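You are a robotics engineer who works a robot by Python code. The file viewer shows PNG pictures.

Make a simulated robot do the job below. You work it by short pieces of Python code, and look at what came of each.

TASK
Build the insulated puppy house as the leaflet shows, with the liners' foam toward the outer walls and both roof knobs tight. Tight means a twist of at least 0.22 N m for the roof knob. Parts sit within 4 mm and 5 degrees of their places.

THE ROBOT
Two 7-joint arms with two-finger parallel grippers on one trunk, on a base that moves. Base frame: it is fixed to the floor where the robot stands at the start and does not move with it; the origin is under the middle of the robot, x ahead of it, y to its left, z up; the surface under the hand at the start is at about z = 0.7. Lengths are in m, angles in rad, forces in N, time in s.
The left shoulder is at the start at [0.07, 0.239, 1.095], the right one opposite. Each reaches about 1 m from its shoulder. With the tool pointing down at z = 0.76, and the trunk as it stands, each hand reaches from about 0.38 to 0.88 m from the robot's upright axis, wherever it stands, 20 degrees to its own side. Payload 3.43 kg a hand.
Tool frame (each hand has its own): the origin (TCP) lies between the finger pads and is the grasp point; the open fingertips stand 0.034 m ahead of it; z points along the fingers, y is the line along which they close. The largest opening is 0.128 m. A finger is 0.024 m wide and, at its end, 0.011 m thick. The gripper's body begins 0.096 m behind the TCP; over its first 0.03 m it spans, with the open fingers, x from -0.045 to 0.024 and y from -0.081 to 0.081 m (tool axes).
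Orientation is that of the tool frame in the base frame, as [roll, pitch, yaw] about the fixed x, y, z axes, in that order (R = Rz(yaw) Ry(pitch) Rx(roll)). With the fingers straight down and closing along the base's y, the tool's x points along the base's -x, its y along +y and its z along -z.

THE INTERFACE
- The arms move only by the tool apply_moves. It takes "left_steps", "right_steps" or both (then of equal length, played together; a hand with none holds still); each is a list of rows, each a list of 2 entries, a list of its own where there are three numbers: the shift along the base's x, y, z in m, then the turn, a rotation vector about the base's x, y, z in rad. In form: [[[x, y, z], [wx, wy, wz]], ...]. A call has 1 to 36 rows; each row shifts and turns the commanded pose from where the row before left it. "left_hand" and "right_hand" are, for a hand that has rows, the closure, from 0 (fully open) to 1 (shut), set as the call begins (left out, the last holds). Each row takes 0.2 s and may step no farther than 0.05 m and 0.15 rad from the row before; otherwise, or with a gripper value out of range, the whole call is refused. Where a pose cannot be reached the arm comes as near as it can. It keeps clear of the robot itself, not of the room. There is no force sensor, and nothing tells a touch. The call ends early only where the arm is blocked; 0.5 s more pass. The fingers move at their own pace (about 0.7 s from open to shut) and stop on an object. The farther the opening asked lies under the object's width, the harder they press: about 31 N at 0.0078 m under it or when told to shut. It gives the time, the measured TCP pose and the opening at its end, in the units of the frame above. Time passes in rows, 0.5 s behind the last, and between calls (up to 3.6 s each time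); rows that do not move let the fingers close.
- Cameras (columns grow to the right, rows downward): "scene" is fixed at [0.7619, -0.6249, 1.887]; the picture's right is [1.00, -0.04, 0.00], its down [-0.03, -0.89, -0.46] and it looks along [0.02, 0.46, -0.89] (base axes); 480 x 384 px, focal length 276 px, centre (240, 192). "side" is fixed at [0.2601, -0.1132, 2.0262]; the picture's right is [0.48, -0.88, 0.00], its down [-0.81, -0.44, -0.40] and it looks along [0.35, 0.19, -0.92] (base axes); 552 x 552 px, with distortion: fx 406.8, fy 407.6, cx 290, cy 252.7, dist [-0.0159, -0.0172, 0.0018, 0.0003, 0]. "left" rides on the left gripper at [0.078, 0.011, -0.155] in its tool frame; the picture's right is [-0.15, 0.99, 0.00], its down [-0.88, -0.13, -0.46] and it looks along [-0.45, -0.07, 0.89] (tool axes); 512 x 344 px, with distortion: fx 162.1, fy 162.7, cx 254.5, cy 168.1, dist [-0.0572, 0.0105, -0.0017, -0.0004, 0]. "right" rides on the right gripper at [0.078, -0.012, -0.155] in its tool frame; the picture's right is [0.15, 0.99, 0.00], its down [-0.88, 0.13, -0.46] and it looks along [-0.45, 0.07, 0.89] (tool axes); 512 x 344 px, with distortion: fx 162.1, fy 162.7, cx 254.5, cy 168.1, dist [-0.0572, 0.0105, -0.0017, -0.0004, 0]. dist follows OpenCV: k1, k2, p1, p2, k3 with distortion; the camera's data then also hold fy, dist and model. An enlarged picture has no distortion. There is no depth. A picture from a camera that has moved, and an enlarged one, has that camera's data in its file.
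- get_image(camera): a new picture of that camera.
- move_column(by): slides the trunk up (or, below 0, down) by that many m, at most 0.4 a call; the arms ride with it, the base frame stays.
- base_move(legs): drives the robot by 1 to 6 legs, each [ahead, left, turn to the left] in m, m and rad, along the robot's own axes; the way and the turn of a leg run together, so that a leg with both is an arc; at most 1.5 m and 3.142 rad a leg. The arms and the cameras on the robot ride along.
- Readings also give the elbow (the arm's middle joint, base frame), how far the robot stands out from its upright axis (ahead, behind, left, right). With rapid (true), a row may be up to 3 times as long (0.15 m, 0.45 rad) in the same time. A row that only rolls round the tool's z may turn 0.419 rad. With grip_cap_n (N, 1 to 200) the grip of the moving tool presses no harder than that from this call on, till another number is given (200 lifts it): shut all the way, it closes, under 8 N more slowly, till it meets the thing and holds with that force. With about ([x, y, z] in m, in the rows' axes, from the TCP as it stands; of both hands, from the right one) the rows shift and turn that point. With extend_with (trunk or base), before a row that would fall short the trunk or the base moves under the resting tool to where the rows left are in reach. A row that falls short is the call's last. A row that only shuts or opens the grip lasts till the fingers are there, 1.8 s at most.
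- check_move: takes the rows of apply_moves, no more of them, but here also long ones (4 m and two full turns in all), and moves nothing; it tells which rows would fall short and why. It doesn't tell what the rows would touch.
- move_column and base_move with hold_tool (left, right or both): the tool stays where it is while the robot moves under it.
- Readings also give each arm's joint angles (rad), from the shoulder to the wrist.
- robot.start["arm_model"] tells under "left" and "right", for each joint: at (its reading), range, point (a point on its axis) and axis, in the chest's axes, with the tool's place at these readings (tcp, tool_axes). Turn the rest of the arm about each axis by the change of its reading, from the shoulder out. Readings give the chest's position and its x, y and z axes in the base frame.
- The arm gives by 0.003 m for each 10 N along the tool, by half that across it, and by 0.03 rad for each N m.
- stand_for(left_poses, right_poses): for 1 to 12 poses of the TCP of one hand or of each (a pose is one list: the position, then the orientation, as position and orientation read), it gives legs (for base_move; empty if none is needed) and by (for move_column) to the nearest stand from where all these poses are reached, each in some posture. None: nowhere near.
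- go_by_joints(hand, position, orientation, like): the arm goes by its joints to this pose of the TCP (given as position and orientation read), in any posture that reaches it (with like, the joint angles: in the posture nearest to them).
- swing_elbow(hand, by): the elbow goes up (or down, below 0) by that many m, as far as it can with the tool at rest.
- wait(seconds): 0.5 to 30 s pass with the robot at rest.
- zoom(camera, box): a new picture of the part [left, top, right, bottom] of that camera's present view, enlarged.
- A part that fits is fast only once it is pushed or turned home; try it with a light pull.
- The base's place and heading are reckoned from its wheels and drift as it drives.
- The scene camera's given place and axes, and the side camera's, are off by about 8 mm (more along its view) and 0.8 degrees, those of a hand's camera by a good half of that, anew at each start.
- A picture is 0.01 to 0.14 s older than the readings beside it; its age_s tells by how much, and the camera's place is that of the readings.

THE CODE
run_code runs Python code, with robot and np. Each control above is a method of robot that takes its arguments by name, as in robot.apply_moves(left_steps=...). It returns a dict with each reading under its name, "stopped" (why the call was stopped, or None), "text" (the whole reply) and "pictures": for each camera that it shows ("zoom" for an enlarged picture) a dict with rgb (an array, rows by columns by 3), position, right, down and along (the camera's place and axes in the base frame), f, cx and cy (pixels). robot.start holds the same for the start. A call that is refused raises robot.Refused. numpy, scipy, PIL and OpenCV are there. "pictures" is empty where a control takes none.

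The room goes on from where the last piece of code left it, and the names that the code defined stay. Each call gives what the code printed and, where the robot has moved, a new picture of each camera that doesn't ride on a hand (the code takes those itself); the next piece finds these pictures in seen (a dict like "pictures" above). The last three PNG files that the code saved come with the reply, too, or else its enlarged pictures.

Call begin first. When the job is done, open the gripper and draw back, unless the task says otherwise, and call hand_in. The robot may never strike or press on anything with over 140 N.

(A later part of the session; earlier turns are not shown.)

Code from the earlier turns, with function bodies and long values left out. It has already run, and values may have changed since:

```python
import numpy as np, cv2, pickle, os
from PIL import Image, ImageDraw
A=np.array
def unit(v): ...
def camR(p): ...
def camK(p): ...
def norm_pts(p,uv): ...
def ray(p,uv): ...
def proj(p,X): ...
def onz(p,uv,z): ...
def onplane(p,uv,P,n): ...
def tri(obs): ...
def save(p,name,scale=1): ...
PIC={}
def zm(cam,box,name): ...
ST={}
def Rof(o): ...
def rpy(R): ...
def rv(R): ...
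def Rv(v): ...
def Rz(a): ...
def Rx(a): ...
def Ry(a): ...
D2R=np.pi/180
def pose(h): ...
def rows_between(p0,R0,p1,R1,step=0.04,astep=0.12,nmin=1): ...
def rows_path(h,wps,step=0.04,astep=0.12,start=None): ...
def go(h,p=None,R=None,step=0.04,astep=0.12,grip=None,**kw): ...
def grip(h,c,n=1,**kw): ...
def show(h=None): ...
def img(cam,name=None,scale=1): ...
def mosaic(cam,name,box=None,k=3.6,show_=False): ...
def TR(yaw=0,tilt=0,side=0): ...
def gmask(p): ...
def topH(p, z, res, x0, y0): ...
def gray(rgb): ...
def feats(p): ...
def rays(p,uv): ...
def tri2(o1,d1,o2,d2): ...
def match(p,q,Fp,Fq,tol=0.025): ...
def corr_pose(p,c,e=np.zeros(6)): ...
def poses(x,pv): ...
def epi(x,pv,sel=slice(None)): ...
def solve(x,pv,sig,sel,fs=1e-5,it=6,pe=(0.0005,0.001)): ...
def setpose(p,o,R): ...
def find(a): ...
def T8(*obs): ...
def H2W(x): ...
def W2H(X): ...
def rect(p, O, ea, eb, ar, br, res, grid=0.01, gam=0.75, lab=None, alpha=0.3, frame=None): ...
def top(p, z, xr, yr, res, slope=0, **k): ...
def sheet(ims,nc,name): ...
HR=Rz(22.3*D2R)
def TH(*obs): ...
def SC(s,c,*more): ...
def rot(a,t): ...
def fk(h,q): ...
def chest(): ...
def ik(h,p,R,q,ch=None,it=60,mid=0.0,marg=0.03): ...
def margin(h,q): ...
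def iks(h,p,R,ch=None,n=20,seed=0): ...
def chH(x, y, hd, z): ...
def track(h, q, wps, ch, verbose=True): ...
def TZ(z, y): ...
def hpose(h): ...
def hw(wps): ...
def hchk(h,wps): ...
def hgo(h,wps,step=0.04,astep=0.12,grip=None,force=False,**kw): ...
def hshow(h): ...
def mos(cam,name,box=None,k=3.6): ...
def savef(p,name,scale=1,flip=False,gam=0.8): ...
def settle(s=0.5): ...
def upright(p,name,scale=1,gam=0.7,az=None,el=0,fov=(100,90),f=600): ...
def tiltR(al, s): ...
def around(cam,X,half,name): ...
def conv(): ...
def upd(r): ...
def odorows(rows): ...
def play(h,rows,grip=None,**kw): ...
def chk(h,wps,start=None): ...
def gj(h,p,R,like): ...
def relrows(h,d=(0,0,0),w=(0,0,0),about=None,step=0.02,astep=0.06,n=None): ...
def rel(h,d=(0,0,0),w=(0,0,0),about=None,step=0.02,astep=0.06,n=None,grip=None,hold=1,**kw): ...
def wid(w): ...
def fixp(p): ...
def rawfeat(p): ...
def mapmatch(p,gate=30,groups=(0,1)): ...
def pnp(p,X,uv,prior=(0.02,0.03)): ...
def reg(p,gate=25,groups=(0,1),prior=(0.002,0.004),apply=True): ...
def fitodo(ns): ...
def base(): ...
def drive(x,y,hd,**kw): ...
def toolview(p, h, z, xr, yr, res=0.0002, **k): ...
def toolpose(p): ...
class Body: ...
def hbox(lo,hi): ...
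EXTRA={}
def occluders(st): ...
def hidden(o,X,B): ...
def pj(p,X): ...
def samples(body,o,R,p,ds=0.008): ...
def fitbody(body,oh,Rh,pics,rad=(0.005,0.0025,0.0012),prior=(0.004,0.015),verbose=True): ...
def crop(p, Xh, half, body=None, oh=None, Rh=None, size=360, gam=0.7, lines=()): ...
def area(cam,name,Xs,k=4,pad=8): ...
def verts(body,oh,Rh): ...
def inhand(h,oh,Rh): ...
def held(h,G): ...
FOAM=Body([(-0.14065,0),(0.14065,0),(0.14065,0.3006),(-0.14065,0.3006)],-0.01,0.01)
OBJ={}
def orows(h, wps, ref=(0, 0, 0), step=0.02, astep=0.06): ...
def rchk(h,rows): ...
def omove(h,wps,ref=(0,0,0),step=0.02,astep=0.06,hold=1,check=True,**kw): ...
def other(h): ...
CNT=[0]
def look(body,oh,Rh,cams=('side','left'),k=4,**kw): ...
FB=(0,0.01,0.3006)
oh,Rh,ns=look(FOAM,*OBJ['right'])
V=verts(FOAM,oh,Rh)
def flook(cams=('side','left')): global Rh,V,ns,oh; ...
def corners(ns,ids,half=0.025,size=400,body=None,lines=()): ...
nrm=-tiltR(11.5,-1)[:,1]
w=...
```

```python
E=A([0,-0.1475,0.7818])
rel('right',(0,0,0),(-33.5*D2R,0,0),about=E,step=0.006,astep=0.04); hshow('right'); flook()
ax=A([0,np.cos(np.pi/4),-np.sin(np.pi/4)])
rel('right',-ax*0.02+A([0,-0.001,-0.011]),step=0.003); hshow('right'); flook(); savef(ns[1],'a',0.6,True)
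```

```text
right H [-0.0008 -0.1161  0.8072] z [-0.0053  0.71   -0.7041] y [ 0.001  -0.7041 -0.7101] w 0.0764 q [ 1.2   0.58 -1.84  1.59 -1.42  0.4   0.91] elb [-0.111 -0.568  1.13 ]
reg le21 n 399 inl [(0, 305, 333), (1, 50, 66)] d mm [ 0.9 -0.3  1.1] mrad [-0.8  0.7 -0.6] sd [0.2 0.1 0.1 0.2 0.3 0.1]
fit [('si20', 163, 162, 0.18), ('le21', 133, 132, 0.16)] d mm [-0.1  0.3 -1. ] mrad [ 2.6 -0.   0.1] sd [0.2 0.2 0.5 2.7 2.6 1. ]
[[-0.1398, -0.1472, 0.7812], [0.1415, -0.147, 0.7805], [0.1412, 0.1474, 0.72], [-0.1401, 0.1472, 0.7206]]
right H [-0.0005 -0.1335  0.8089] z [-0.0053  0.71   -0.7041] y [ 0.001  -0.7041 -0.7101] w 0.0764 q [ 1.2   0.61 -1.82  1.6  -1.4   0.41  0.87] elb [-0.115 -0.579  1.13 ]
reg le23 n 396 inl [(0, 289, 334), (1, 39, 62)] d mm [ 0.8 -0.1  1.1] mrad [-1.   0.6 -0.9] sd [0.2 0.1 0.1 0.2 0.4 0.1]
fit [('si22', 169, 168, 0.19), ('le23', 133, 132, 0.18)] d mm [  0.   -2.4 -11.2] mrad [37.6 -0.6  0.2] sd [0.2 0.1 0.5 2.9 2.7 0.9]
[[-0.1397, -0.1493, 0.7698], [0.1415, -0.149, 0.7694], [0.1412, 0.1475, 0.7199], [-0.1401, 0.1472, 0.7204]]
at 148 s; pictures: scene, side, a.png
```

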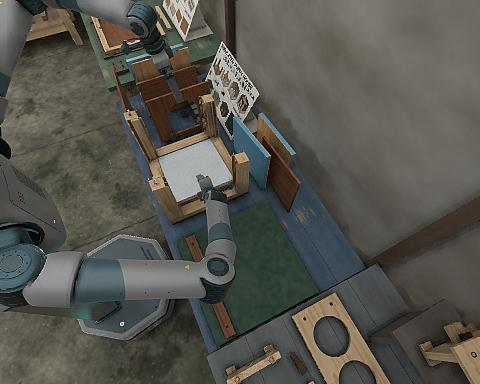

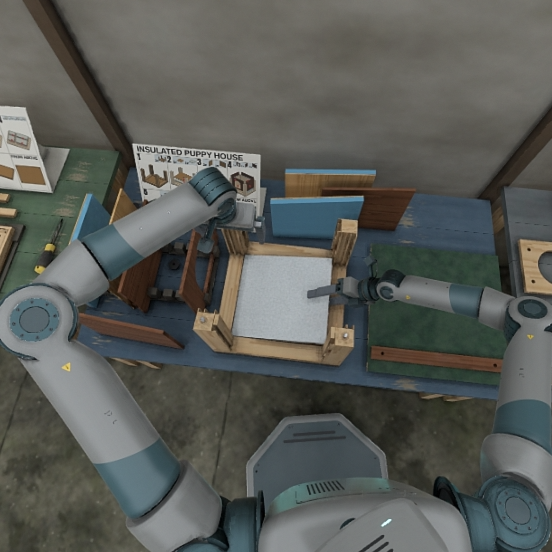

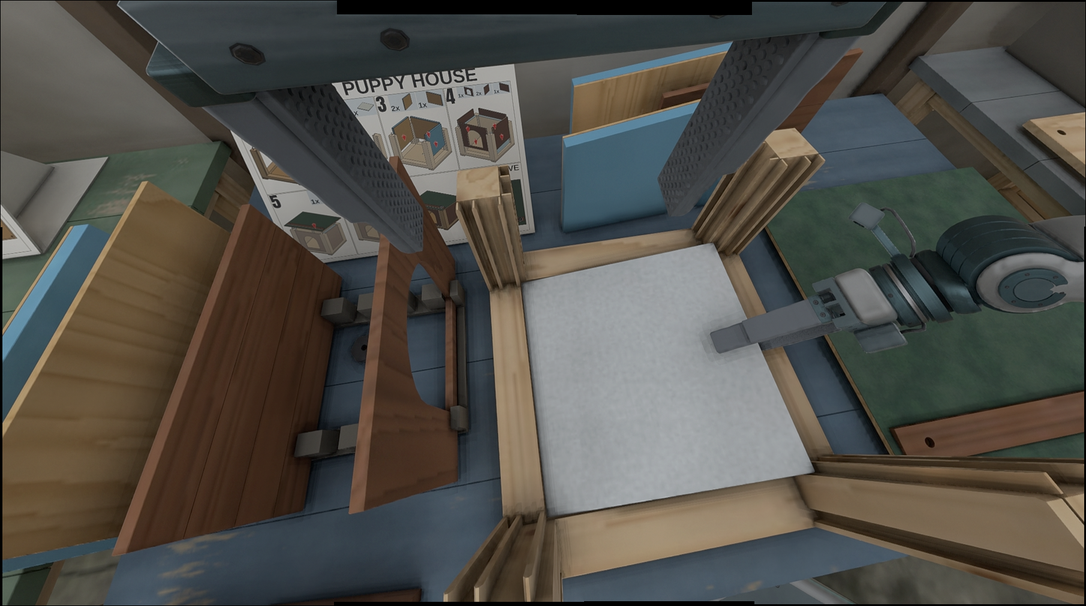

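```python
rel('right',A([-0.0004,0.0012,0]),step=0.001)
rel('right',-ax*0.009+A([0,0,-0.003]),step=0.002); flook()
rel('right',-ax*0.018,step=0.002,hold=3); hshow('right')
OBJ['right']=(A([0,-0.1503,0.7305]),tiltR(0,-1)); flook(); savef(ns[1],'a',0.6,True); corners(ns,(0,1,2,3),body=FOAM,size=360)
```

```text
reg le25 n 406 inl [(0, 310, 344), (1, 44, 62)] d mm [ 0.8 -0.2  1.1] mrad [-0.9  0.7 -0.7] sd [0.2 0.1 0.1 0.2 0.3 0.1]
fit [('si24', 166, 162, 0.17), ('le25', 133, 132, 0.17)] d mm [-0.3  0.4 -0.8] mrad [ 2.8 -0.4 -0.7] sd [0.2 0.2 0.5 2.9 2.8 0.9]
[[-0.14, -0.1488, 0.769], [0.1413, -0.1487, 0.7687], [0.1411, 0.1479, 0.72], [-0.1402, 0.1479, 0.7203]]
right H [-0.0009 -0.1519  0.8253] z [-0.0053  0.71   -0.7041] y [ 0.001  -0.7041 -0.7101] w 0.0764 q [ 1.22  0.66 -1.82  1.66 -1.4   0.43  0.88] elb [-0.121 -0.599  1.143]
reg le27 n 407 inl [(0, 282, 333), (1, 47, 74)] d mm [ 0.7 -0.2  1. ] mrad [-1.1  0.4 -0.7] sd [0.2 0.1 0.1 0.2 0.3 0.1]
fit [('si26', 106, 97, 0.41), ('le27', 113, 108, 0.42)] d mm [-1.3  1.7  2.6] mrad [33.4  1.3 -2. ] sd [0.3 0.2 0.5 3.3 3.5 1.2]
[[-0.1419, -0.148, 0.7233], [0.1394, -0.1485, 0.7229], [0.14, 0.1519, 0.7329], [-0.1413, 0.1525, 0.7333]]
at 153 s; pictures: scene, side, a.png, b.png
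```

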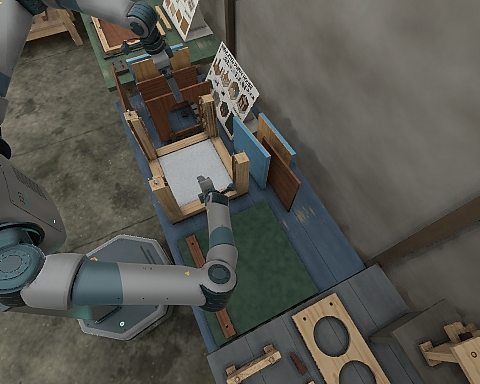

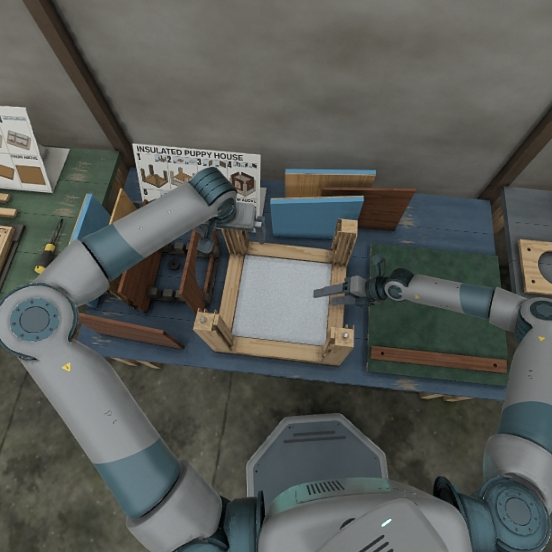

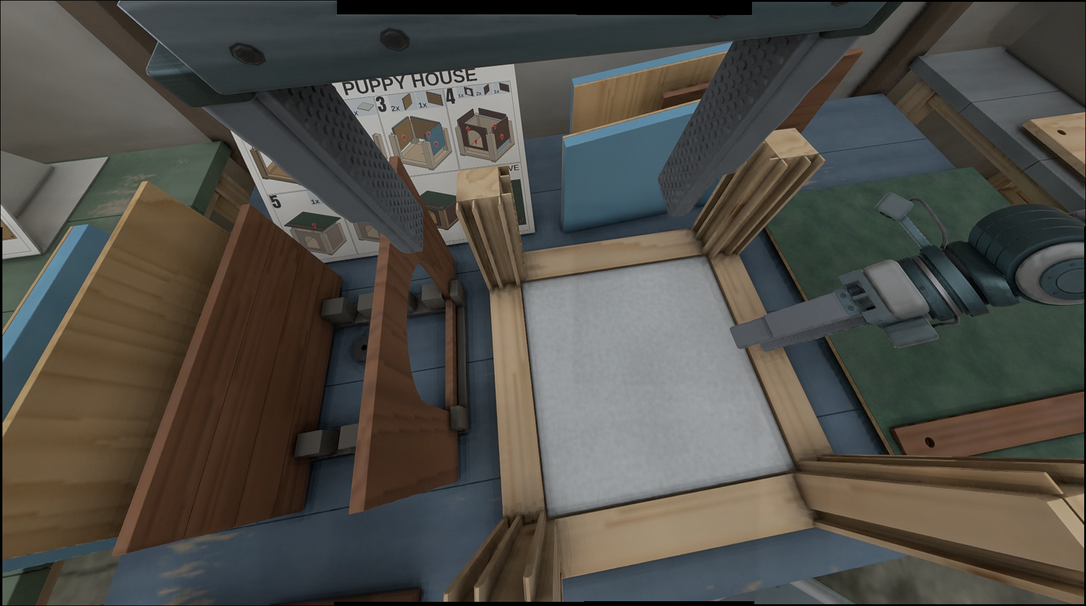

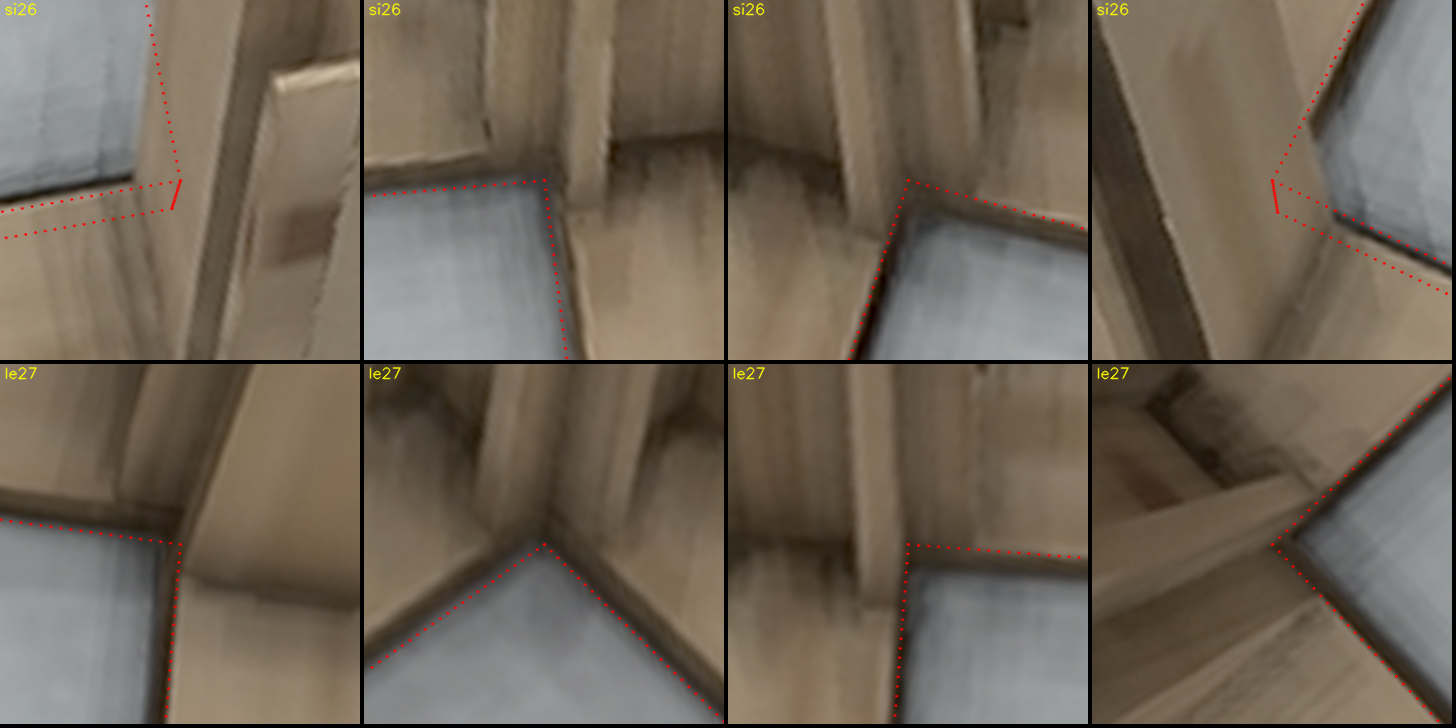

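```python
def patch(p,x,y,z,half,res,slope=0):
    if isinstance(p,str): p=PIC[p]
    n=int(2*half/res); M=np.stack([HR@A([0,res,0]),HR@A([res,0,res*slope]),H2W([x-half,y-half,z-half*slope])-A(p['position'])],1)
    g=cv2.warpPerspective(cv2.cvtColor(p['rgb'],cv2.COLOR_RGB2GRAY).astype(np.float32),camK(p)[0]@camR(p).T@M,(n,n),flags=cv2.WARP_INVERSE_MAP|cv2.INTER_CUBIC)
    g=cv2.GaussianBlur(g,(0,0),1.5)-cv2.GaussianBlur(g,(0,0),8); g-=g.mean(); return g/(np.linalg.norm(g)+1e-9)
def depth(a,b,x,y,z0,z1,half=0.025,res=0.0006,slope=0):
    zs=np.arange(z0,z1,0.0005); c=A([(patch(a,x,y,z,half,res,slope)*patch(b,x,y,z,half,res,slope)).sum() for z in zs]); i=c.argmax(); return round(float(zs[i]),4),round(float(c[i]),2)
for x,y in[(0.1,0.11),(-0.1,0.11),(0.1,-0.11),(-0.1,-0.11),(0,0)]: print(x,y,depth(ns[0],ns[1],x,y,0.725,0.765))
for x,y in[(0.165,0),(-0.165,0),(0,0.175)]: print('sill',depth(ns[0],ns[1],x,y,0.735,0.765,half=0.015))
hgo('right',[((0,-0.25,0.93),tiltR(45,-1)),((-0.02,-0.28,1.22),tiltR(60,-1))]); hshow('right')
sheet([top(n,0.741,(-0.2,0.2),(-0.21,0.21),0.0006,grid=0.05) for n in ns],2,'a')
```

```text
0.1 0.11 (0.7415, 0.96)
-0.1 0.11 (0.7415, 0.95)
0.1 -0.11 (0.7415, 0.94)
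-0.1 -0.11 (0.741, 0.9)
0 0 (0.7415, 0.97)
sill (0.735, 0.96)
sill (0.7475, 0.99)
sill (0.747, 0.99)
right H [-0.0208 -0.2782  1.2224] z [-0.0048  0.5008 -0.8655] y [ 0.0024 -0.8655 -0.5009] w 0.0764 q [ 1.97  0.93 -1.66  1.94 -1.07  1.2   1.17] elb [-0.173 -0.696  1.376]
at 156 s; pictures: scene, side, a.png
```

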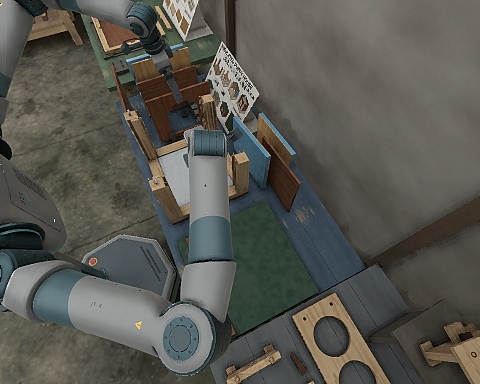

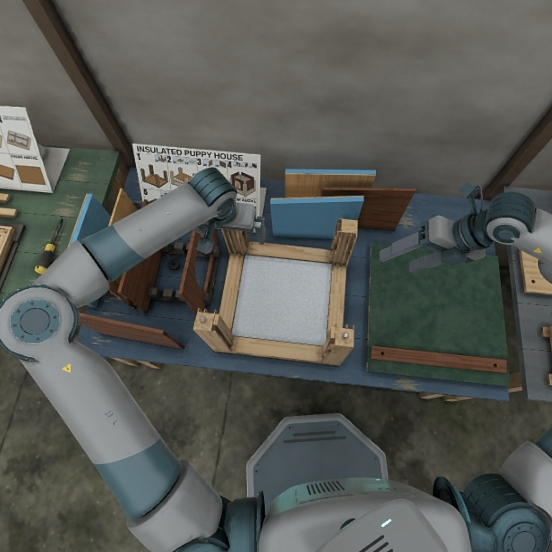

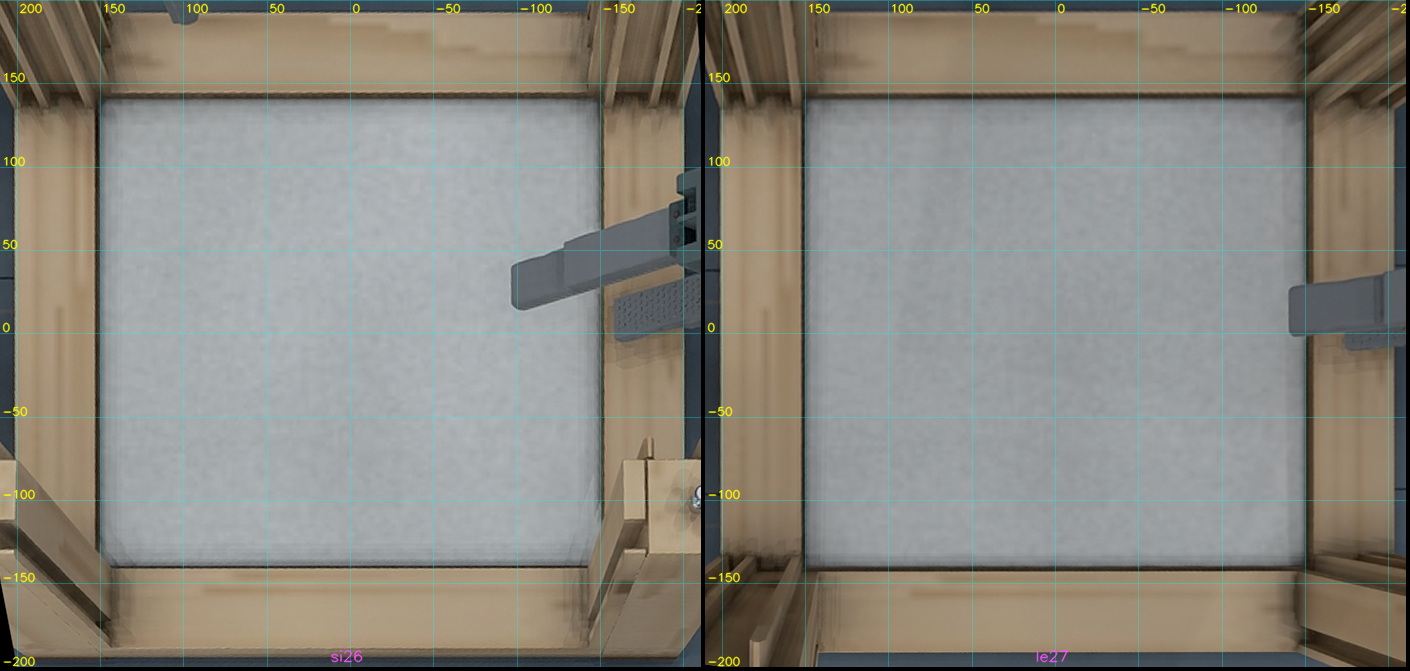

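```python
BOARD=Body([(-0.14065,0),(0.14065,0),(0.14065,0.3006),(-0.14065,0.3006)],-0.003,0.003)
EXTRA.update(door=((-0.095,0.258,0.7),(0.212,0.275,0.992)),back=((-0.096,0.440,0.7),(0.208,0.458,0.947)),lin3=((-0.096,0.618,0.7),(0.207,0.642,0.945)),w2=((-0.195,0.3,0.7),(-0.17,0.582,0.96)))
X1=TH(('S0',.8,(398,263)),('C0',.7,(377,165)),('L1',.8,(909,577)),('L2',.8,(1138,158)))
X2=TH(('S0',.8,(309,551)),('C0',.7,(178,222)),('L1',.8,(921,149)),('L8',.8,(758,129)))
X3=TH(('S0',.8,(451,648)),('L8',.8,(858,127)))
print(X1,X2,X3)
oh0=A([0.057,0.4995,1.011]); Rh0=TZ((0,0.02,-1),(-0.025,1,0))
pics=['L0','L1','L2','L3','L8','S0','C0','B1','B3']
oh,Rh=fitbody(BOARD,oh0,Rh0,pics,rad=(0.008,0.004,0.002,0.001),prior=(0.01,0.05)); V=verts(BOARD,oh,Rh); print(oh,Rh,V)
sheet([crop(n,V[i],0.02,BOARD,oh,Rh,size=300) for n in('L1','L8','S0') for i in(0,1,2,3)],6,'a')
POSE={'board':(oh,Rh)}
```

```text
(array([0.1982, 0.5046, 1.0104]), array([0.0012, 0.0009, 0.0011, 0.001 ])) (array([-0.0835,  0.5006,  1.0147]), array([0.001 , 0.0014, 0.0007, 0.0009])) (array([-0.082 ,  0.4913,  0.7043]), array([0.0016, 0.0016]))
fit [('L0', 181, 181, 0.28), ('L1', 106, 106, 0.21), ('L2', 55, 55, 0.21), ('L3', 78, 78, 0.21), ('L8', 181, 175, 0.21), ('S0', 165, 164, 0.11), ('C0', 96, 96, 0.18), ('B1', 101, 96, 0.15), ('B3', 100, 97, 0.13)] d mm [-0.7 -0.7  2.9] mrad [-43.2  -0.5 -18.1] sd [0.1 0.1 0.1 0.6 0.5 0.4]
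[0.0563 0.4988 1.0139] [[-1.     -0.0069  0.0004]
 [-0.0069  0.9997 -0.0232]
 [-0.0003 -0.0233 -0.9997]] [[ 0.197   0.4967  1.014 ]
 [-0.0843  0.4948  1.0139]
 [-0.0841  0.4878  0.7134]
 [ 0.1972  0.4897  0.7134]
 [ 0.197   0.5027  1.0138]
 [-0.0843  0.5008  1.0137]
 [-0.0842  0.4938  0.7132]
 [ 0.1971  0.4957  0.7133]]
at 156 s; pictures: a.png
```

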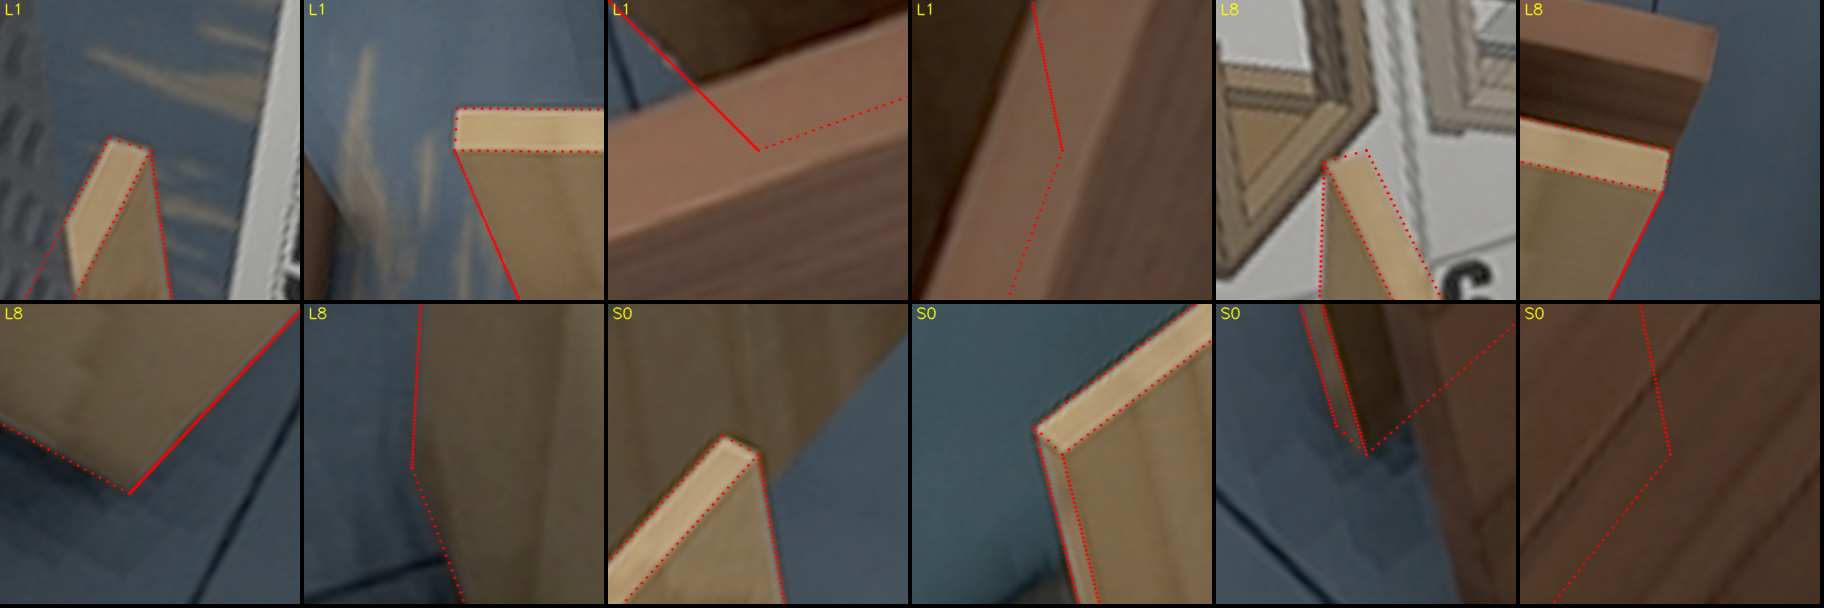

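```python
src11 = r'''
def mkwall(d,ply=None):
    # origin: middle of the bottom edge; z down; x along the width; d=(width,h at -x,h at +x,thickness)
    w,h0,h1,t=d; ex=() if ply is None else (ply*(t/2-0.004),)
    return Body([(-w/2,0),(w/2,0),(w/2,-h1),(-w/2,-h0)],-t/2,t/2,ex)
def fitdims(mk,d,oh,Rh,pics,it=3):
    d=A(d,float); pics=[PIC[p] for p in pics]
    for rd in (0.004,0.002,0.001,0.001)[:it+1]:
        body=mk(d); oh,Rh=fitbody(body,oh,Rh,pics,rad=(rd*1.5,rd),prior=(0.01,0.05),verbose=False); o,R=H2W(oh),HR@Rh
        pert=[mk(d+1e-4*e) for e in np.eye(len(d))]; Hh=np.diag(1/np.r_[[0.01]*3,[0.05]*3,[0.004]*len(d)]**2); gg=np.zeros(6+len(d)); rs=[]
        for p in pics:
            S,T,I=samples(body,o,R,p)
            if len(S)==0: continue
            u_=A([np.linalg.norm(s-body.E[i][0])/np.linalg.norm(body.E[i][1]-body.E[i][0]) for s,i in zip(S,I)])
            dS=[(A([b.E[i][0]+(b.E[i][1]-b.E[i][0])*u for i,u in zip(I,u_)])-S)@R.T/1e-4 for b in pert]
            Y=S@R.T; X=o+Y; uv=pj(p,X); t=pj(p,X+T@R.T*1e-3)-uv; t/=np.linalg.norm(t,axis=1,keepdims=True); n=np.c_[-t[:,1],t[:,0]]
            sc=p['f']/((X-p['position'])@A(p['along'])); Rr=max(3,rd*1.5*np.median(sc)); ss=np.arange(-Rr-1,Rr+1.01,0.5)
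            G_=uv[:,None,None,:]+ss[None,:,None,None]*n[:,None,None,:]+np.arange(-3,3.1,1.5)[None,None,:,None]*t[:,None,None,:]
            pf=cv2.remap(p['lin'],G_[...,0].reshape(len(S),-1).astype(np.float32),G_[...,1].reshape(len(S),-1).astype(np.float32),cv2.INTER_CUBIC).reshape(len(S),len(ss),5,3).mean(2)
            g=np.linalg.norm(pf[:,2:]-pf[:,:-2],axis=2); ss=ss[1:-1]; a,b,c=g[:,:-2],g[:,1:-1],g[:,2:]; pk=(b>=a)&(b>c)&(b>3); off=ss[None,1:-1]+0.25*(a-c)/np.minimum(a-2*b+c,-1e-6)*pk
            sp=np.maximum(rd*0.6*sc,0.8)[:,None]; W_=pk*np.minimum(b,25)/25*np.exp(-0.5*(off/sp)**2); sw=W_.sum(1); r=-(W_*off).sum(1)/(sw+1e-9); w=sw/(sw+0.15)/(sp[:,0]**2*3)
            Jt=np.stack([((pj(p,X+1e-5*e)-uv)*n).sum(1)/1e-5 for e in np.eye(3)],1); J=np.c_[Jt,np.cross(Y,Jt),np.stack([(Jt*x).sum(1) for x in dS],1)]
            Hh+=J.T@(J*w[:,None]); gg+=J.T@(w*r); rs+=list((r/sc)[sw>0.15])
        dx=-np.linalg.solve(Hh,gg); oh=W2H(o+dx[:3]); Rh=HR.T@Rv(dx[3:6])@R; d=d+dx[6:]
    print('dims mm',(d*1000).round(1),'rms',round(np.std(rs)*1000,2),len(rs),'o',oh.round(4),'x',Rh[:,0].round(4),'z',Rh[:,2].round(4))
    return d,oh,Rh
'''
open('dims.py','w').write(src11); exec(src11)
ALLX=dict(EXTRA,board=((-0.086,0.487,0.7),(0.199,0.504,1.015)),lin1=((0.237,-0.215,0.7),(0.276,0.068,0.955)),lin2=((0.351,-0.249,0.7),(0.373,0.036,0.955)),w1=((0.309,-0.371,0.7),(0.322,-0.087,0.955)))
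DIM={}
def dofit(n,ply,d,o,y,pics,z=(0,0,-1)):
    EXTRA.clear(); EXTRA.update({k:v for k,v in ALLX.items() if k!=n})
    d,oh,Rh=fitdims(lambda d:mkwall(d,ply),d,A(o,float),TZ(z,y),pics); DIM[n]=(d,ply); POSE[n]=(oh,Rh)
bp=['R0','R1','R2','R3','R4','R5','R7','L5','L6','S0','C0','A2','A3','le6']; lp=['L0','L1','L2','L3','L7','L8','S0','C0','B1','B3','le6','A1']
# y = foam side; ply at -y
print('lin1'); dofit('lin1',-1,(0.282,0.236,0.276,0.02),(0.2565,-0.0735,0.7006),(-1,-0.058,0),bp)
print('lin2'); dofit('lin2',-1,(0.282,0.275,0.236,0.02),(0.362,-0.1065,0.7006),(1,0.004,0),bp)
print('w1'); dofit('w1',None,(0.282,0.236,0.276,0.009),(0.315,-0.229,0.7006),(-1,-0.007,0),bp)
print('w2'); dofit('w2',None,(0.282,0.236,0.276,0.009),(-0.18,0.441,0.7006),(1,-0.055,0),lp)
print('lin3'); dofit('lin3',-1,(0.301,0.231,0.231,0.02),(0.0555,0.628,0.7133),(0,-1,0),lp)
print('back'); dofit('back',None,(0.301,0.231,0.231,0.009),(0.056,0.447,0.7133),(0.01,-1,0),lp,z=(0,-0.01,-1))
print('door'); dofit('door',None,(0.301,0.279,0.279,0.009),(0.058,0.264,0.7133),(0.01,-1,0),lp)
ims=[]
for n,pn in dict(lin1='S0',lin2='S0',w1='S0',w2='S0',lin3='L1',back='L1',door='L1').items():
    b=mkwall(*DIM[n]); oh,Rh=POSE[n]; V=verts(b,oh,Rh); ims+=[crop(pn,(V[i]+V[i+4])/2,0.022,b,oh,Rh,size=220) for i in range(4)]
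sheet(ims,8,'a')
```

```text
lin1
dims mm [281.9 234.2 273.6  19.9] rms 0.33 2416 o [ 0.2576 -0.0732  0.7029] x [ 0.0658 -0.9978  0.0007] z [ 0.     -0.0007 -1.    ]
lin2
dims mm [281.6 273.4 234.4  19.8] rms 0.31 1160 o [ 0.362  -0.1062  0.7027] x [-0.0036  1.     -0.0006] z [ 0.0003 -0.0006 -1.    ]
w1
dims mm [281.4 236.2 275.7   9.4] rms 0.33 1103 o [ 0.3142 -0.2289  0.7006] x [ 0.013  -0.9999 -0.0006] z [-0.0005  0.0006 -1.    ]
w2
dims mm [280.8 235.5 275.3   9.6] rms 0.19 1229 o [-0.18    0.4427  0.7016] x [0.0613 0.9981 0.0004] z [ 0.0003  0.0004 -1.    ]
lin3
dims mm [301.4 231.7 232.4  19.8] rms 0.23 1576 o [0.055  0.6304 0.7133] x [ 1.      0.0068 -0.0014] z [-0.0014 -0.0007 -1.    ]
back
dims mm [301.2 230.  230.1   9.7] rms 0.2 1712 o [0.0565 0.4517 0.713 ] x [1.     0.0069 0.0001] z [ 0.0001 -0.     -1.    ]
door
dims mm [301.  280.4 280.6   9.7] rms 0.22 1873 o [0.0579 0.2637 0.7127] x [ 1.      0.0071 -0.0001] z [-0.0001 -0.0004 -1.    ]
at 156 s; pictures: a.png
```

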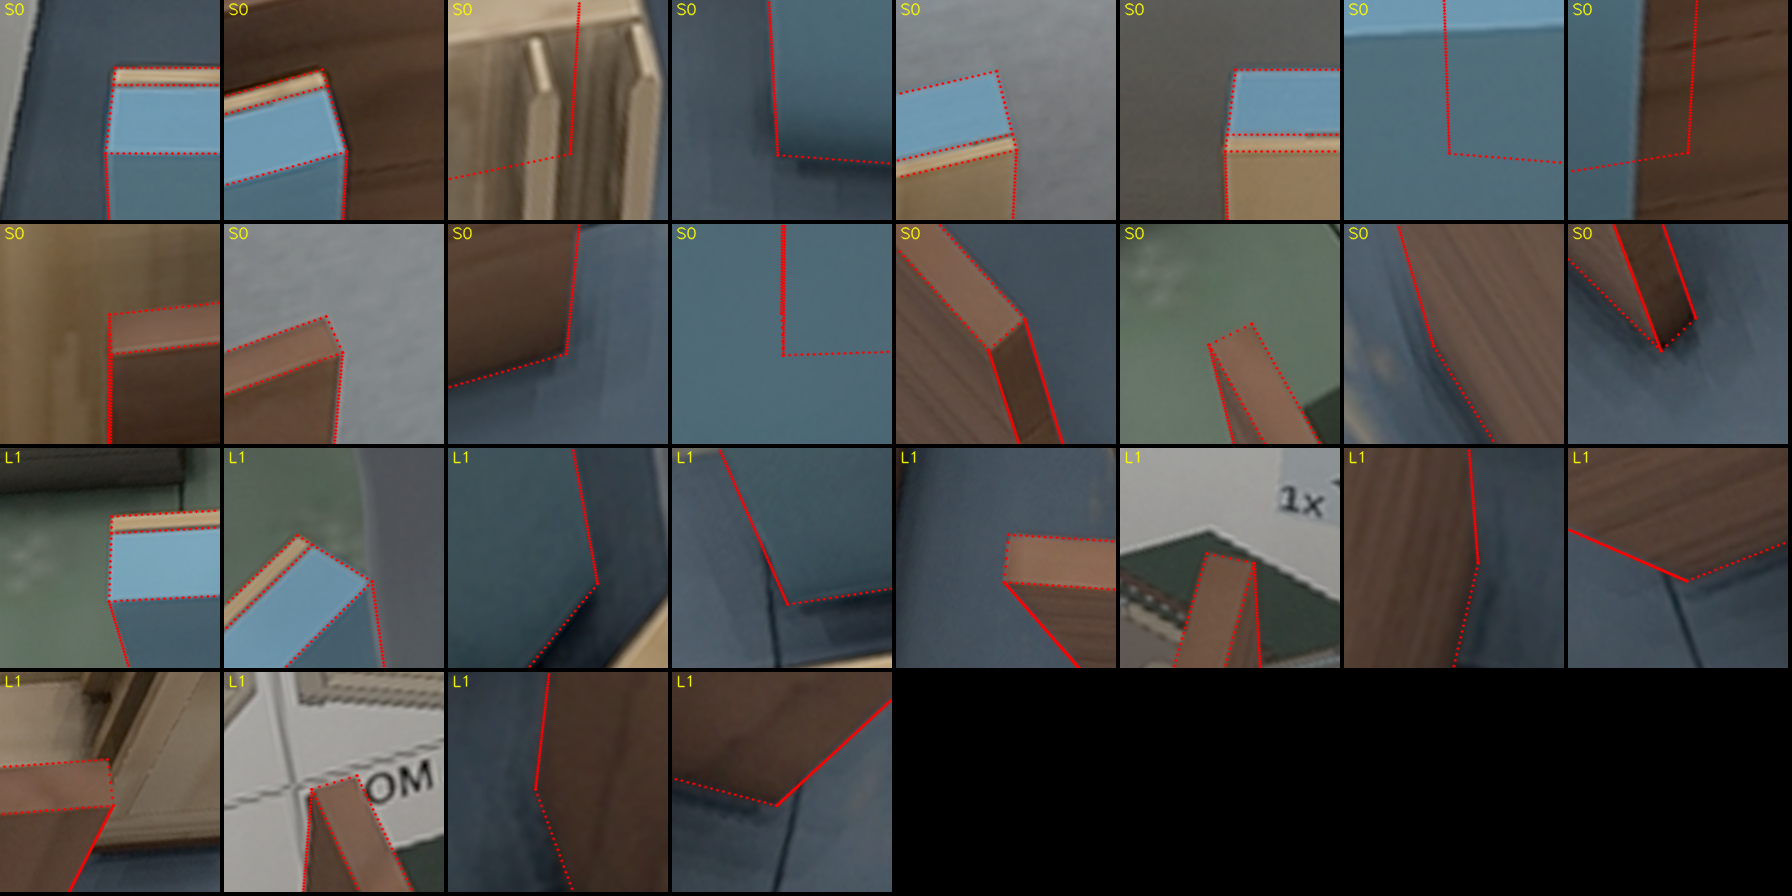

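```python
for n in('lin1','lin2'):
    d,ply=DIM[n]; d=d.copy(); d[1:3]+=POSE[n][0][2]-0.7006; d[0]=0.2816; d[3]=0.02; DIM[n]=(d,ply); POSE[n]=(A([*POSE[n][0][:2],0.7006]),POSE[n][1])
EXTRA.clear(); EXTRA.update(ALLX); pickle.dump((DIM,POSE,ALLX),open('parts.pkl','wb'))
src12 = r'''
def register(hs=('left','right')):
    ok=[]
    for h in hs:
        CNT[0]+=1; n='%s%d'%(h[:2],CNT[0]); p=mos(h,n); reg(p,gate=50,prior=(0.03,0.04))
        if p.get('reg'): p['reg']=False; reg(p,gate=8,prior=(0.01,0.01))
        if p.get('reg'): ok.append(n)
    fitodo(ok); print('base',base().round(3)); return ok
def tiny(): Image.fromarray(np.zeros((8,8,3),np.uint8)).save('t.png')
'''
open('reg2.py','w').write(src12); exec(src12)
hgo('left',[((-0.15,0.2,1.27),TR(0,0))]); hgo('right',[((-0.05,-0.25,1.25),tiltR(90,-1))])
upd(robot.move_column(by=0.08)); drive(-0.6,0.2,30); hshow('right'); hshow('left')
oh,Rh=POSE['board']; Rb=TZ(Rh[:,2],-Rh[:,1]); print(hchk('right',[(oh+A([0,0,0.2]),Rb),(oh,Rb),(oh+A([0,0,0.38]),Rb)])); tiny()
```

```text
base [-0.607  0.206 30.336] None
right H [-0.0689  0.3505  1.3269] z [ 0.0017  0.0012 -1.    ] y [ 0.3462 -0.9382 -0.0006] w 0.0764 q [ 2.16  0.6  -1.78  1.86 -1.08  1.56  1.39] elb [-0.045  0.01   1.55 ]
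left H [-0.3199  0.7395  1.3523] z [-0.0001 -0.0028 -1.    ] y [-0.3411  0.94   -0.0026] w 0.1281 q [-0.72  2.24  1.08  1.9   2.1  -1.61  0.7 ] elb [-0.649  0.826  1.557]
every row is in reach
at 165 s; pictures: scene, side, t.png
```

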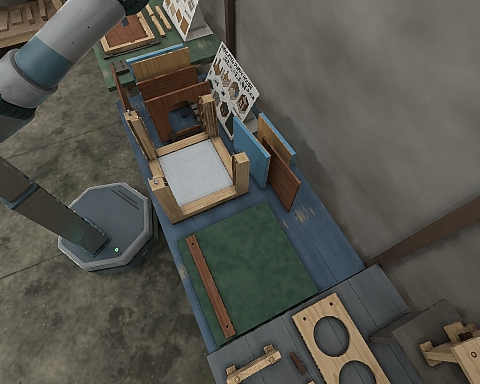

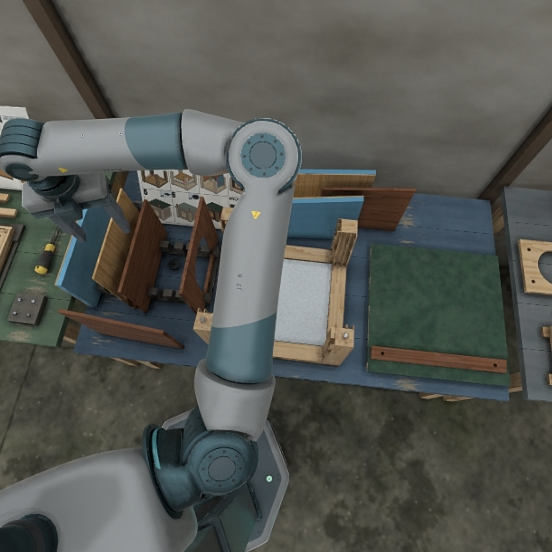

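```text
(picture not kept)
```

```python
oh,Rh=POSE['board']
hgo('right',[(oh+A([0,0,0.17]),Rb)],grip=wid(0.04)); settle(); register()
hgo('right',[(oh+A([0,0.001,0.05]),Rb)],step=0.02); hgo('right',[(oh+Rh[:,2]*0.006,Rb)],step=0.012); settle(); hshow('right')
def pinch(h,z,n='pv',xr=(0.06,-0.06),yr=(0.04,-0.04)):
    mos(h,n,box=[190,20,330,230]); sheet([toolview(n,h,z,xr,yr,0.00016)],1,'b')
pinch('right',-0.006)
```

```text
reg le28 n 411 inl [(0, 228, 295), (1, 16, 116)] d mm [ 2.8 -1.4  0.2] mrad [-0.1  0.2 -3.3] sd [0.3 0.2 0.2 0.1 0.2 0.1]
reg le28 n 300 inl [(0, 228, 270), (1, 16, 30)] d mm [ 0. -0.  0.] mrad [ 0.  0. -0.] sd [0.3 0.2 0.2 0.1 0.2 0.1]
reg ri29 n 492 inl [(0, 278, 443), (1, 28, 49)] d mm [ 0.8 -5.9  1.2] mrad [-0.9 -1.2 -3.6] sd [0.2 0.1 0.1 0.1 0.3 0.1]
reg ri29 n 457 inl [(0, 278, 418), (1, 28, 39)] d mm [ 0. -0.  0.] mrad [0. 0. 0.] sd [0.2 0.1 0.1 0.1 0.3 0.1]
odo [ 0.0013 -0.0041 -0.0192] res [[-0.2 -1.6 -0.3  0.1 -0.1 -1.1]
 [ 0.2  1.6 -1.7  0.3  0.9 -0.9]]
base [-0.607  0.204 29.943]
right H [0.0557 0.499  1.0076] z [ 0.0002 -0.0186 -0.9998] y [ 0.0096 -0.9998  0.0186] w 0.04 q [ 1.61  0.23 -1.98  1.18 -1.38  1.23  1.42] elb [-0.025  0.187  1.357]
at 173 s; pictures: scene, side, b.png
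```

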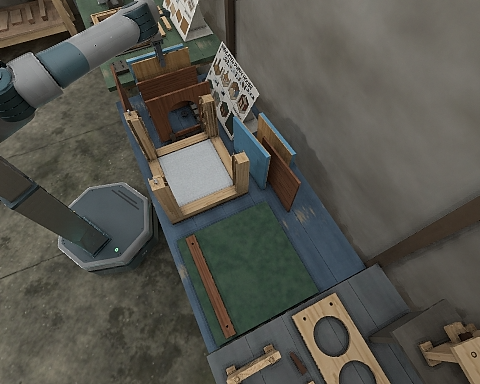

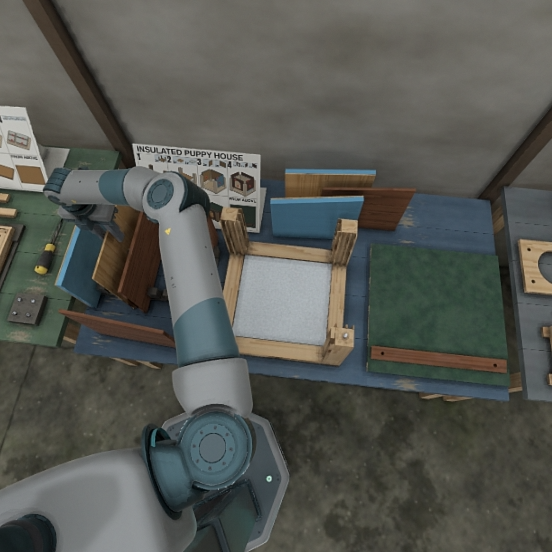

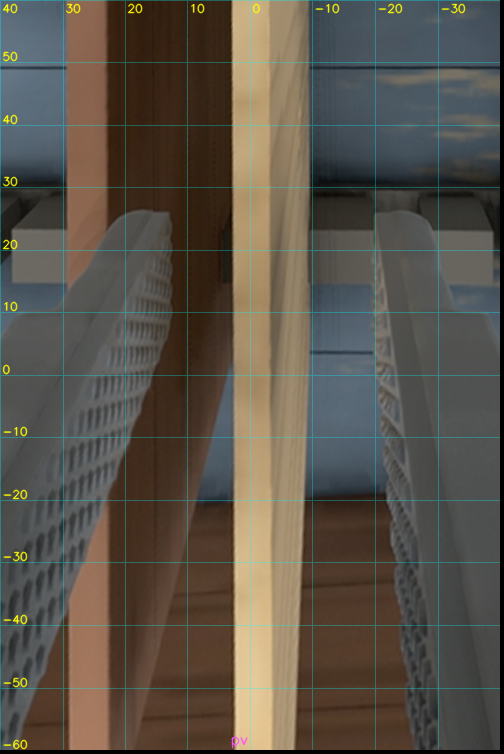

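```python
grip('right',1.0,n=6,grip_cap_n=200); hshow('right'); oh,Rh=POSE['board']
rel('right',-Rh[:,2]*0.06,step=0.008); hshow('right'); pinch('right',-0.006)
hgo('right',[((0.056,0.505,1.2),Rb),((0.056,0.505,1.41),tiltR(90,-1))],step=0.03); hshow('right'); del EXTRA['board']
```

```text
right H [0.0557 0.499  1.0077] z [ 0.0002 -0.0246 -0.9997] y [ 0.0086 -0.9997  0.0246] w 0.0055 q [ 1.61  0.22 -1.98  1.17 -1.37  1.24  1.42] elb [-0.023  0.19   1.358]
right H [0.0563 0.501  1.0667] z [-0.0028 -0.0146 -0.9999] y [ 0.0156 -0.9998  0.0146] w 0.0055 q [ 1.71  0.24 -1.98  1.22 -1.3   1.29  1.42] elb [-0.025  0.185  1.396]
right H [0.0561 0.5072 1.4105] z [ 0.001  -0.0056 -1.    ] y [-0.0034 -1.      0.0056] w 0.0055 q [ 2.08  0.1  -1.79  0.78 -1.1   1.82  1.21] elb [-0.094  0.214  1.554]
at 181 s; pictures: scene, side, b.png
```

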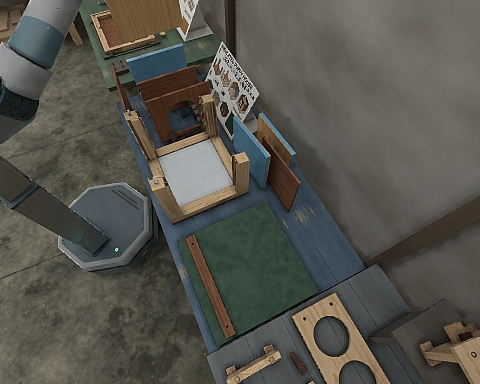

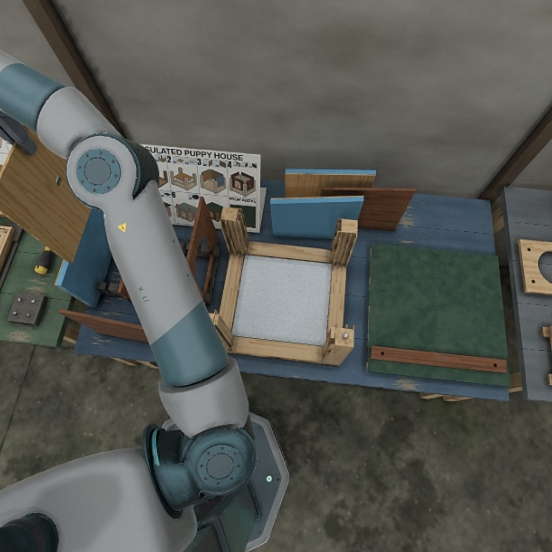

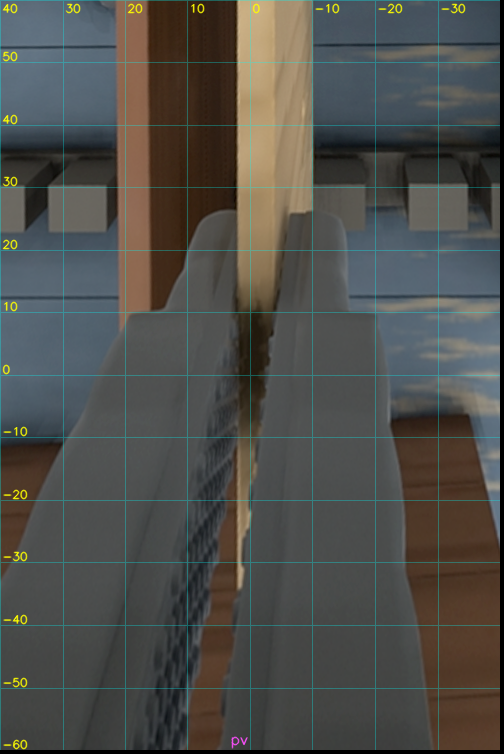

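```python
hgo('right',[((-0.03,0.42,1.41),tiltR(90,-1))],step=0.03)
drive(-0.6,-0.2,10); upd(robot.move_column(by=-0.07,hold_tool='both')); hshow('right'); hshow('left'); print(ST['chest position'])
hgo('left',[((-0.10,0.27,1.25),TR(0,0))]); settle(); ok=register()
hgo('right',[((0,-0.11,1.33),tiltR(45,-1))],step=0.02,astep=0.06); settle()
G=(A([0,-0.0008,-0.006]),np.eye(3)); OBJ['right']=held('right',G); BODY=BOARD; FB=(0,0.003,0.3006)
def flook(cams=('side','left'),h='right',**kw):
    global oh,Rh,ns,V
    oh,Rh,ns=look(BODY,*OBJ[h],cams=cams,**kw); OBJ[h]=(oh,Rh); V=verts(BODY,oh,Rh); print(V[4:].round(4).tolist()); tiny()
flook(rad=(0.008,0.004,0.002,0.001),prior=(0.004,0.03)); g=inhand('right',oh,Rh); print(g[0],rv(g[1])); corners(ns,(4,5,6,7),body=BODY,size=300)
```

```text
base [-0.602 -0.196 10.405] None
right H [ 0.0114 -0.1856  1.4105] z [-0.0009 -0.0024 -1.    ] y [-0.3386 -0.9409  0.0026] w 0.0055 q [ 2.27  0.34 -1.74  1.27 -0.96  1.83  1.48] elb [-0.149 -0.465  1.544]
left H [-0.1513  0.2117  1.3522] z [-0.001  -0.0006 -1.    ] y [-0.0032  1.     -0.0006] w 0.1281 q [-0.65  2.3   1.12  1.76  2.19 -1.74  0.65] elb [-0.435  0.387  1.515]
[ 0.1095 -0.3134  1.2794]
reg le30 n 544 inl [(0, 400, 451), (1, 40, 93)] d mm [-1.1  2.1  0.2] mrad [-1.3  0.7  2. ] sd [0.2 0.1 0.1 0.1 0.2 0.1]
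reg le30 n 485 inl [(0, 400, 429), (1, 40, 56)] d mm [-0.  0. -0.] mrad [-0. -0. -0.] sd [0.2 0.1 0.1 0.1 0.2 0.1]
reg ri31 n 997 inl [(0, 573, 858), (1, 78, 139)] d mm [0.7 1.5 0.7] mrad [-0.4 -0.1  3.7] sd [0.2 0.1 0.1 0.1 0.2 0.1]
reg ri31 n 849 inl [(0, 578, 755), (1, 78, 94)] d mm [ 0.  0. -0.] mrad [ 0.  0. -0.] sd [0.2 0.1 0.1 0.1 0.2 0.1]
odo [ 0.0008 -0.004  -0.0164] res [[ 0.7 -0.7 -0.3  0.9 -0.1  0.5]
 [-0.7  0.7 -0.9  0.2  0.2 -0.7]]
base [-0.602 -0.195 10.62 ]
reg le33 n 457 inl [(0, 391, 414), (1, 32, 43)] d mm [-0.2  0.8  0.2] mrad [-1.3  0.6 -0.8] sd [0.2 0.1 0.1 0.1 0.2 0.1]
fit [('si32', 207, 207, 0.13), ('le33', 48, 34, 0.2)] d mm [ 0.8 -1.5 -2.5] mrad [-0.7  1.7  0.4] sd [0.2 0.1 0.3 0.7 1.  0.8]
[[-0.1387, -0.118, 1.3312], [0.1426, -0.1172, 1.3316], [0.1423, 0.0952, 1.1189], [-0.139, 0.0945, 1.1186]]
[ 0.0007  0.002  -0.0053] [-0.0007 -0.0015  0.0009]
at 195 s; pictures: scene, side, t.png, b.png
```

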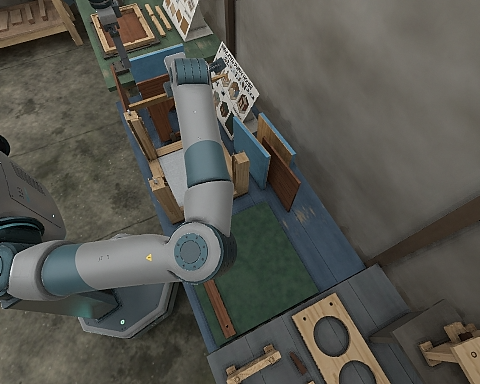

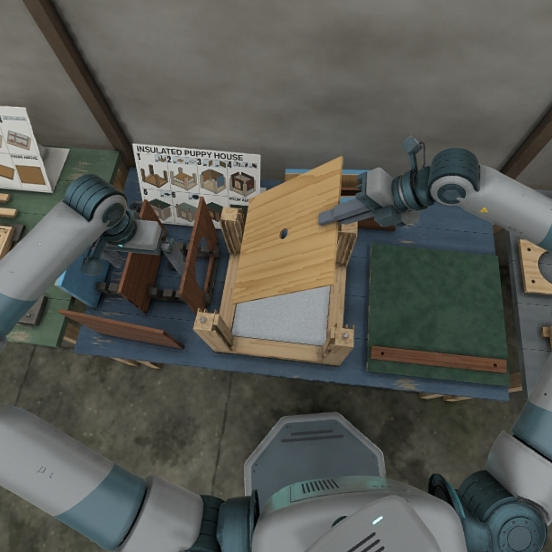

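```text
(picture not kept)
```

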